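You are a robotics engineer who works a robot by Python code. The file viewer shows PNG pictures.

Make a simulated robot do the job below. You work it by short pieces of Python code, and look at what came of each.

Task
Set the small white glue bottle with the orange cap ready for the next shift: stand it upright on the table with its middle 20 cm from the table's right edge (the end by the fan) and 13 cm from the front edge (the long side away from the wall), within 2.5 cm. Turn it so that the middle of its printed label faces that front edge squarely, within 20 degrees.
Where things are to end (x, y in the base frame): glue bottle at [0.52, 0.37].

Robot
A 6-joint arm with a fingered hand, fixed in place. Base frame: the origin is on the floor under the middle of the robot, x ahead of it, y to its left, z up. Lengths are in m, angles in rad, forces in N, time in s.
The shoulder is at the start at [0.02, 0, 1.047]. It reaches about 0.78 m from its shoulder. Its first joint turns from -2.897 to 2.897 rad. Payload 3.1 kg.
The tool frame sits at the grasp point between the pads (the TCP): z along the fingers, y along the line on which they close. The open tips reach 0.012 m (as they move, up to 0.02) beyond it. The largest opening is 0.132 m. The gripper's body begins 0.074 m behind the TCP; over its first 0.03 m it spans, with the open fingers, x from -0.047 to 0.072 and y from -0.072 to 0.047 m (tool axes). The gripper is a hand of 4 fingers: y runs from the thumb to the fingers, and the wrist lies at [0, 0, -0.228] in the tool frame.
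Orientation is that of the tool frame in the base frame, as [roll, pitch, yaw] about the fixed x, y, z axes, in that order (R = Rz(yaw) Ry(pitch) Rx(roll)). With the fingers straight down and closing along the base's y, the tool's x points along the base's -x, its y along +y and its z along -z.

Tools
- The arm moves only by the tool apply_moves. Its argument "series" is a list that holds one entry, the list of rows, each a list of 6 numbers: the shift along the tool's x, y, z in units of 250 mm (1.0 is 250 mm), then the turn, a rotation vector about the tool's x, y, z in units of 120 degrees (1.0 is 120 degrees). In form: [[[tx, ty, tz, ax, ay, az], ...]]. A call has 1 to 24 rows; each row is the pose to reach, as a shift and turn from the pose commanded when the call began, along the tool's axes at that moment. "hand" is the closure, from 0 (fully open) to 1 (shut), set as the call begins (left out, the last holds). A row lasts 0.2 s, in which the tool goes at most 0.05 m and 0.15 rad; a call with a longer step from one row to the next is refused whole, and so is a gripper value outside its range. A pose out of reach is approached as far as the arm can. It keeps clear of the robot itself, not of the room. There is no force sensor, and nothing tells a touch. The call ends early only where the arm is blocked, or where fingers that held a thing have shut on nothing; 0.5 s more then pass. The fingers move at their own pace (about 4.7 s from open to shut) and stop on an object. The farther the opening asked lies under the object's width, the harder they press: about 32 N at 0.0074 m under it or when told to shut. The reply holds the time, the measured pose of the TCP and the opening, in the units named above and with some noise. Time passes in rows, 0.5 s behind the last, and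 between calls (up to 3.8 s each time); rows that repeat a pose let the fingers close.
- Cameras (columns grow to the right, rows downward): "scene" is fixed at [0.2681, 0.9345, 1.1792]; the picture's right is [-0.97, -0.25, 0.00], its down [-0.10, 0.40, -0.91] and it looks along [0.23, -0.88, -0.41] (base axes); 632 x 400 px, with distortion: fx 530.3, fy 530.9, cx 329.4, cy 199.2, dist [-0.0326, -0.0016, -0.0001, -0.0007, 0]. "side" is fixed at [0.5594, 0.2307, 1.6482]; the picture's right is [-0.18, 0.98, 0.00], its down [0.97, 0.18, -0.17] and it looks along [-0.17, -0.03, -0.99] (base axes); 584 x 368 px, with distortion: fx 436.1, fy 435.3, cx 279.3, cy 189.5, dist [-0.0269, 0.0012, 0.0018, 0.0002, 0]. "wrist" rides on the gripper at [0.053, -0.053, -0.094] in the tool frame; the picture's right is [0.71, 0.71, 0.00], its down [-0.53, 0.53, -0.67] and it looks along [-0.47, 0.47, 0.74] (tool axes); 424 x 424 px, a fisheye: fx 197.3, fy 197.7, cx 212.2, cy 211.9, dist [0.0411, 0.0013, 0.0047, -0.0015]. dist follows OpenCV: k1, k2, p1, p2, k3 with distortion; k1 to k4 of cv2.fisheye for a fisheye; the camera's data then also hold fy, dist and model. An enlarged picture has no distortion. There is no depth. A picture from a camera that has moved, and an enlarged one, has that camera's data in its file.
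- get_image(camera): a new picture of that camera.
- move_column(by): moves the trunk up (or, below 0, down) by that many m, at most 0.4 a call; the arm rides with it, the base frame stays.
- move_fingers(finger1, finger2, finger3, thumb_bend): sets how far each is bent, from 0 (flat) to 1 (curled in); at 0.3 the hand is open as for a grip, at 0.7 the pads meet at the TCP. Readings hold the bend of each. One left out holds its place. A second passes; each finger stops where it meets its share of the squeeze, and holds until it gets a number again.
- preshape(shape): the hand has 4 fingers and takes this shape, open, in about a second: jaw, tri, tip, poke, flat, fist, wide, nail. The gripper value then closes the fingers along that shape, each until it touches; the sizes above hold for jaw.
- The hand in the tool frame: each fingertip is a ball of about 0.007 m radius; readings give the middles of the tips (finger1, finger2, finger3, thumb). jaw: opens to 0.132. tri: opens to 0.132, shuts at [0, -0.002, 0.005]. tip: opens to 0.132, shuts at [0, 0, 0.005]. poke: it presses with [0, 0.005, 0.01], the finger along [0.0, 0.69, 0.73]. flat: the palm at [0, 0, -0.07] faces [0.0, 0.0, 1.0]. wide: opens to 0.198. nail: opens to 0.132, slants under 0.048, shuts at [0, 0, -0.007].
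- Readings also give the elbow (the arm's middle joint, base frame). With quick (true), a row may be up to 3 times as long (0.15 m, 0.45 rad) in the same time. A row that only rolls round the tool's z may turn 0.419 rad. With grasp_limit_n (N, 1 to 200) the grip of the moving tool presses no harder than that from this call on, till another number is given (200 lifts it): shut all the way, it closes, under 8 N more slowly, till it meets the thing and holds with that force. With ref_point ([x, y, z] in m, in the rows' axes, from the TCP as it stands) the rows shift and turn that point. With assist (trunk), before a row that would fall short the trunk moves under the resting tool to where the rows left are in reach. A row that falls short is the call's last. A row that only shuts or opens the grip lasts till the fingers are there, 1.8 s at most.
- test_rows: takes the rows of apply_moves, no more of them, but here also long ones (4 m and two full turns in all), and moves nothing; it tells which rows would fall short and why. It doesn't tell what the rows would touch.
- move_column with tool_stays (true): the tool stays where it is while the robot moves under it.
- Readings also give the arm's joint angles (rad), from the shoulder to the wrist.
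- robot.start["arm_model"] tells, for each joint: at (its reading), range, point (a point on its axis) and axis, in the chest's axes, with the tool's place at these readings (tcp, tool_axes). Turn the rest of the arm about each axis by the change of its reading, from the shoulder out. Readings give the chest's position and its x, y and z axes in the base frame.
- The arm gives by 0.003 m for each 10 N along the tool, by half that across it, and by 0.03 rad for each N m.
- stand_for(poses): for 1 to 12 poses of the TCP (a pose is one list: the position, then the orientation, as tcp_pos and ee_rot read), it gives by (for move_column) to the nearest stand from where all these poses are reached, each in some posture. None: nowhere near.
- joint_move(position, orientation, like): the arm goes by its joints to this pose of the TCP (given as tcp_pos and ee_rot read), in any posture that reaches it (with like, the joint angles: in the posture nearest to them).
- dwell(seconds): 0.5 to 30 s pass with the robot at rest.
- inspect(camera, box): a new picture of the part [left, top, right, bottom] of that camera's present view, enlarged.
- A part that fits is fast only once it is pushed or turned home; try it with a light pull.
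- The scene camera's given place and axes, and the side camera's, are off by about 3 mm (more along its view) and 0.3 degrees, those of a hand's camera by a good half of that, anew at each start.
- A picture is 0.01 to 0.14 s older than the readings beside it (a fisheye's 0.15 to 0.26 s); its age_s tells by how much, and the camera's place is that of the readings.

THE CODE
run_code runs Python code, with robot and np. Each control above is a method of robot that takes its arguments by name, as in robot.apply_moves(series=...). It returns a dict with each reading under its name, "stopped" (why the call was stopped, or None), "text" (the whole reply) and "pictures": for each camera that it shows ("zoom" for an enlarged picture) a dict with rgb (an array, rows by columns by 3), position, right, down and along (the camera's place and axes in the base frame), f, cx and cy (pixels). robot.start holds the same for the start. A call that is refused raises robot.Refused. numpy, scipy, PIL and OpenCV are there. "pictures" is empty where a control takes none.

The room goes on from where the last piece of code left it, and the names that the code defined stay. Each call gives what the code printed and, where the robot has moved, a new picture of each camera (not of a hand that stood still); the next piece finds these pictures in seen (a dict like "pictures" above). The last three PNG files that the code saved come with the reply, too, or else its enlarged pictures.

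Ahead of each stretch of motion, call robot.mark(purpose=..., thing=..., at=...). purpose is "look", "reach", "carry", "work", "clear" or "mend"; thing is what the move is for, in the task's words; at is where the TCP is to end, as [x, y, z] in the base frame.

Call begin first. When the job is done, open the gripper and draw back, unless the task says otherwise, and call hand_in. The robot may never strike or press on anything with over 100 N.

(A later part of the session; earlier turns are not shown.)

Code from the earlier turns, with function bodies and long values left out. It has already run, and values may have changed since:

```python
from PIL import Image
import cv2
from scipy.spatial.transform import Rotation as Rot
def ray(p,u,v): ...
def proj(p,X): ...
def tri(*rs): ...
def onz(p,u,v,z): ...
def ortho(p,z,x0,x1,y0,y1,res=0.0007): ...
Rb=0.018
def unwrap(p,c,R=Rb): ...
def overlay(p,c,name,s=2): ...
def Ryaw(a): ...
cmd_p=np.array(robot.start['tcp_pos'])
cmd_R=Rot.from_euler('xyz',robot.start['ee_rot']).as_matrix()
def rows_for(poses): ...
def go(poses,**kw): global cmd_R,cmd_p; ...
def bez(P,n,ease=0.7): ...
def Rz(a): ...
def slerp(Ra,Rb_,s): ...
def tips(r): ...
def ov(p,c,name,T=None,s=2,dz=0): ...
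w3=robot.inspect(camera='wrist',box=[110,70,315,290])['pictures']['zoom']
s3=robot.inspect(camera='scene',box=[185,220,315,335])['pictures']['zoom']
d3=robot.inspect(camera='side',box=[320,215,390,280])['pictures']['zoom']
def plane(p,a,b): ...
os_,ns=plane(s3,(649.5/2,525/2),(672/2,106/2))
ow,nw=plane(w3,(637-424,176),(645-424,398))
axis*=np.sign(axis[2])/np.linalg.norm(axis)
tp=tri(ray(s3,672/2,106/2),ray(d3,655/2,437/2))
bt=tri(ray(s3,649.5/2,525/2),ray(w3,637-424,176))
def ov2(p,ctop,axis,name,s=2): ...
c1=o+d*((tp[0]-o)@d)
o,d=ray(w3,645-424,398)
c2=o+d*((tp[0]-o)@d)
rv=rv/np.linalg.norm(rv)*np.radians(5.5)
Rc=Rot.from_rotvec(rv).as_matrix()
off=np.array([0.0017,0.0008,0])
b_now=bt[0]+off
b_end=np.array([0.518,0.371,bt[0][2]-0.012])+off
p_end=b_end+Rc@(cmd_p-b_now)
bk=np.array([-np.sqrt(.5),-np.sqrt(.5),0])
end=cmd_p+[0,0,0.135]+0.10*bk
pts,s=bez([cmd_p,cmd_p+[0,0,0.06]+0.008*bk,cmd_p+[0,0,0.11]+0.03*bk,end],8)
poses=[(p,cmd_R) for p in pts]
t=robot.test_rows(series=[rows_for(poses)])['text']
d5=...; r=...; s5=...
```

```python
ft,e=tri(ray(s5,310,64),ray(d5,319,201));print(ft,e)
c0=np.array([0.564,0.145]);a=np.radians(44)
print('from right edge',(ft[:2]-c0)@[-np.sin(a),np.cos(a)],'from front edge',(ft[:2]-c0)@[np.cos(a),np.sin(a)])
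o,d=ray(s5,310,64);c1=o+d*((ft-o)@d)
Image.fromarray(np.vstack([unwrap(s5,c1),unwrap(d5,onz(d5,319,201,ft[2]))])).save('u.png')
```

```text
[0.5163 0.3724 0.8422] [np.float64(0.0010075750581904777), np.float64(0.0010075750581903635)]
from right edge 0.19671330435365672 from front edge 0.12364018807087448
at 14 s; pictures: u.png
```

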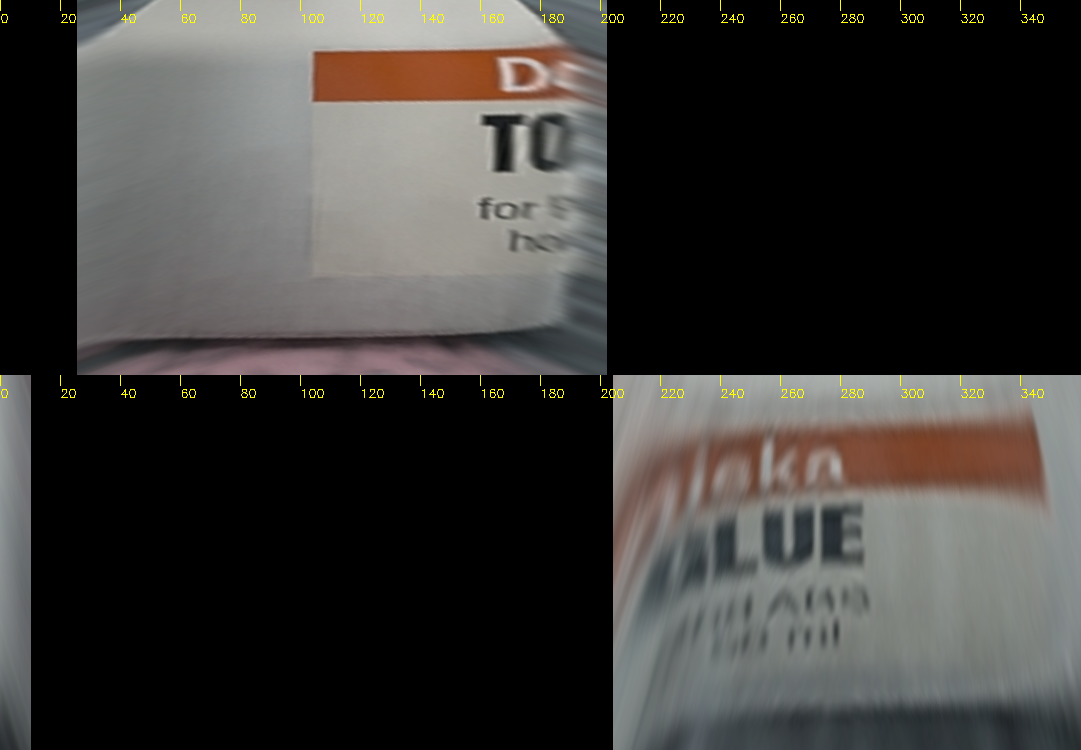

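Request:
hand_in()

```text
Handed in.
```

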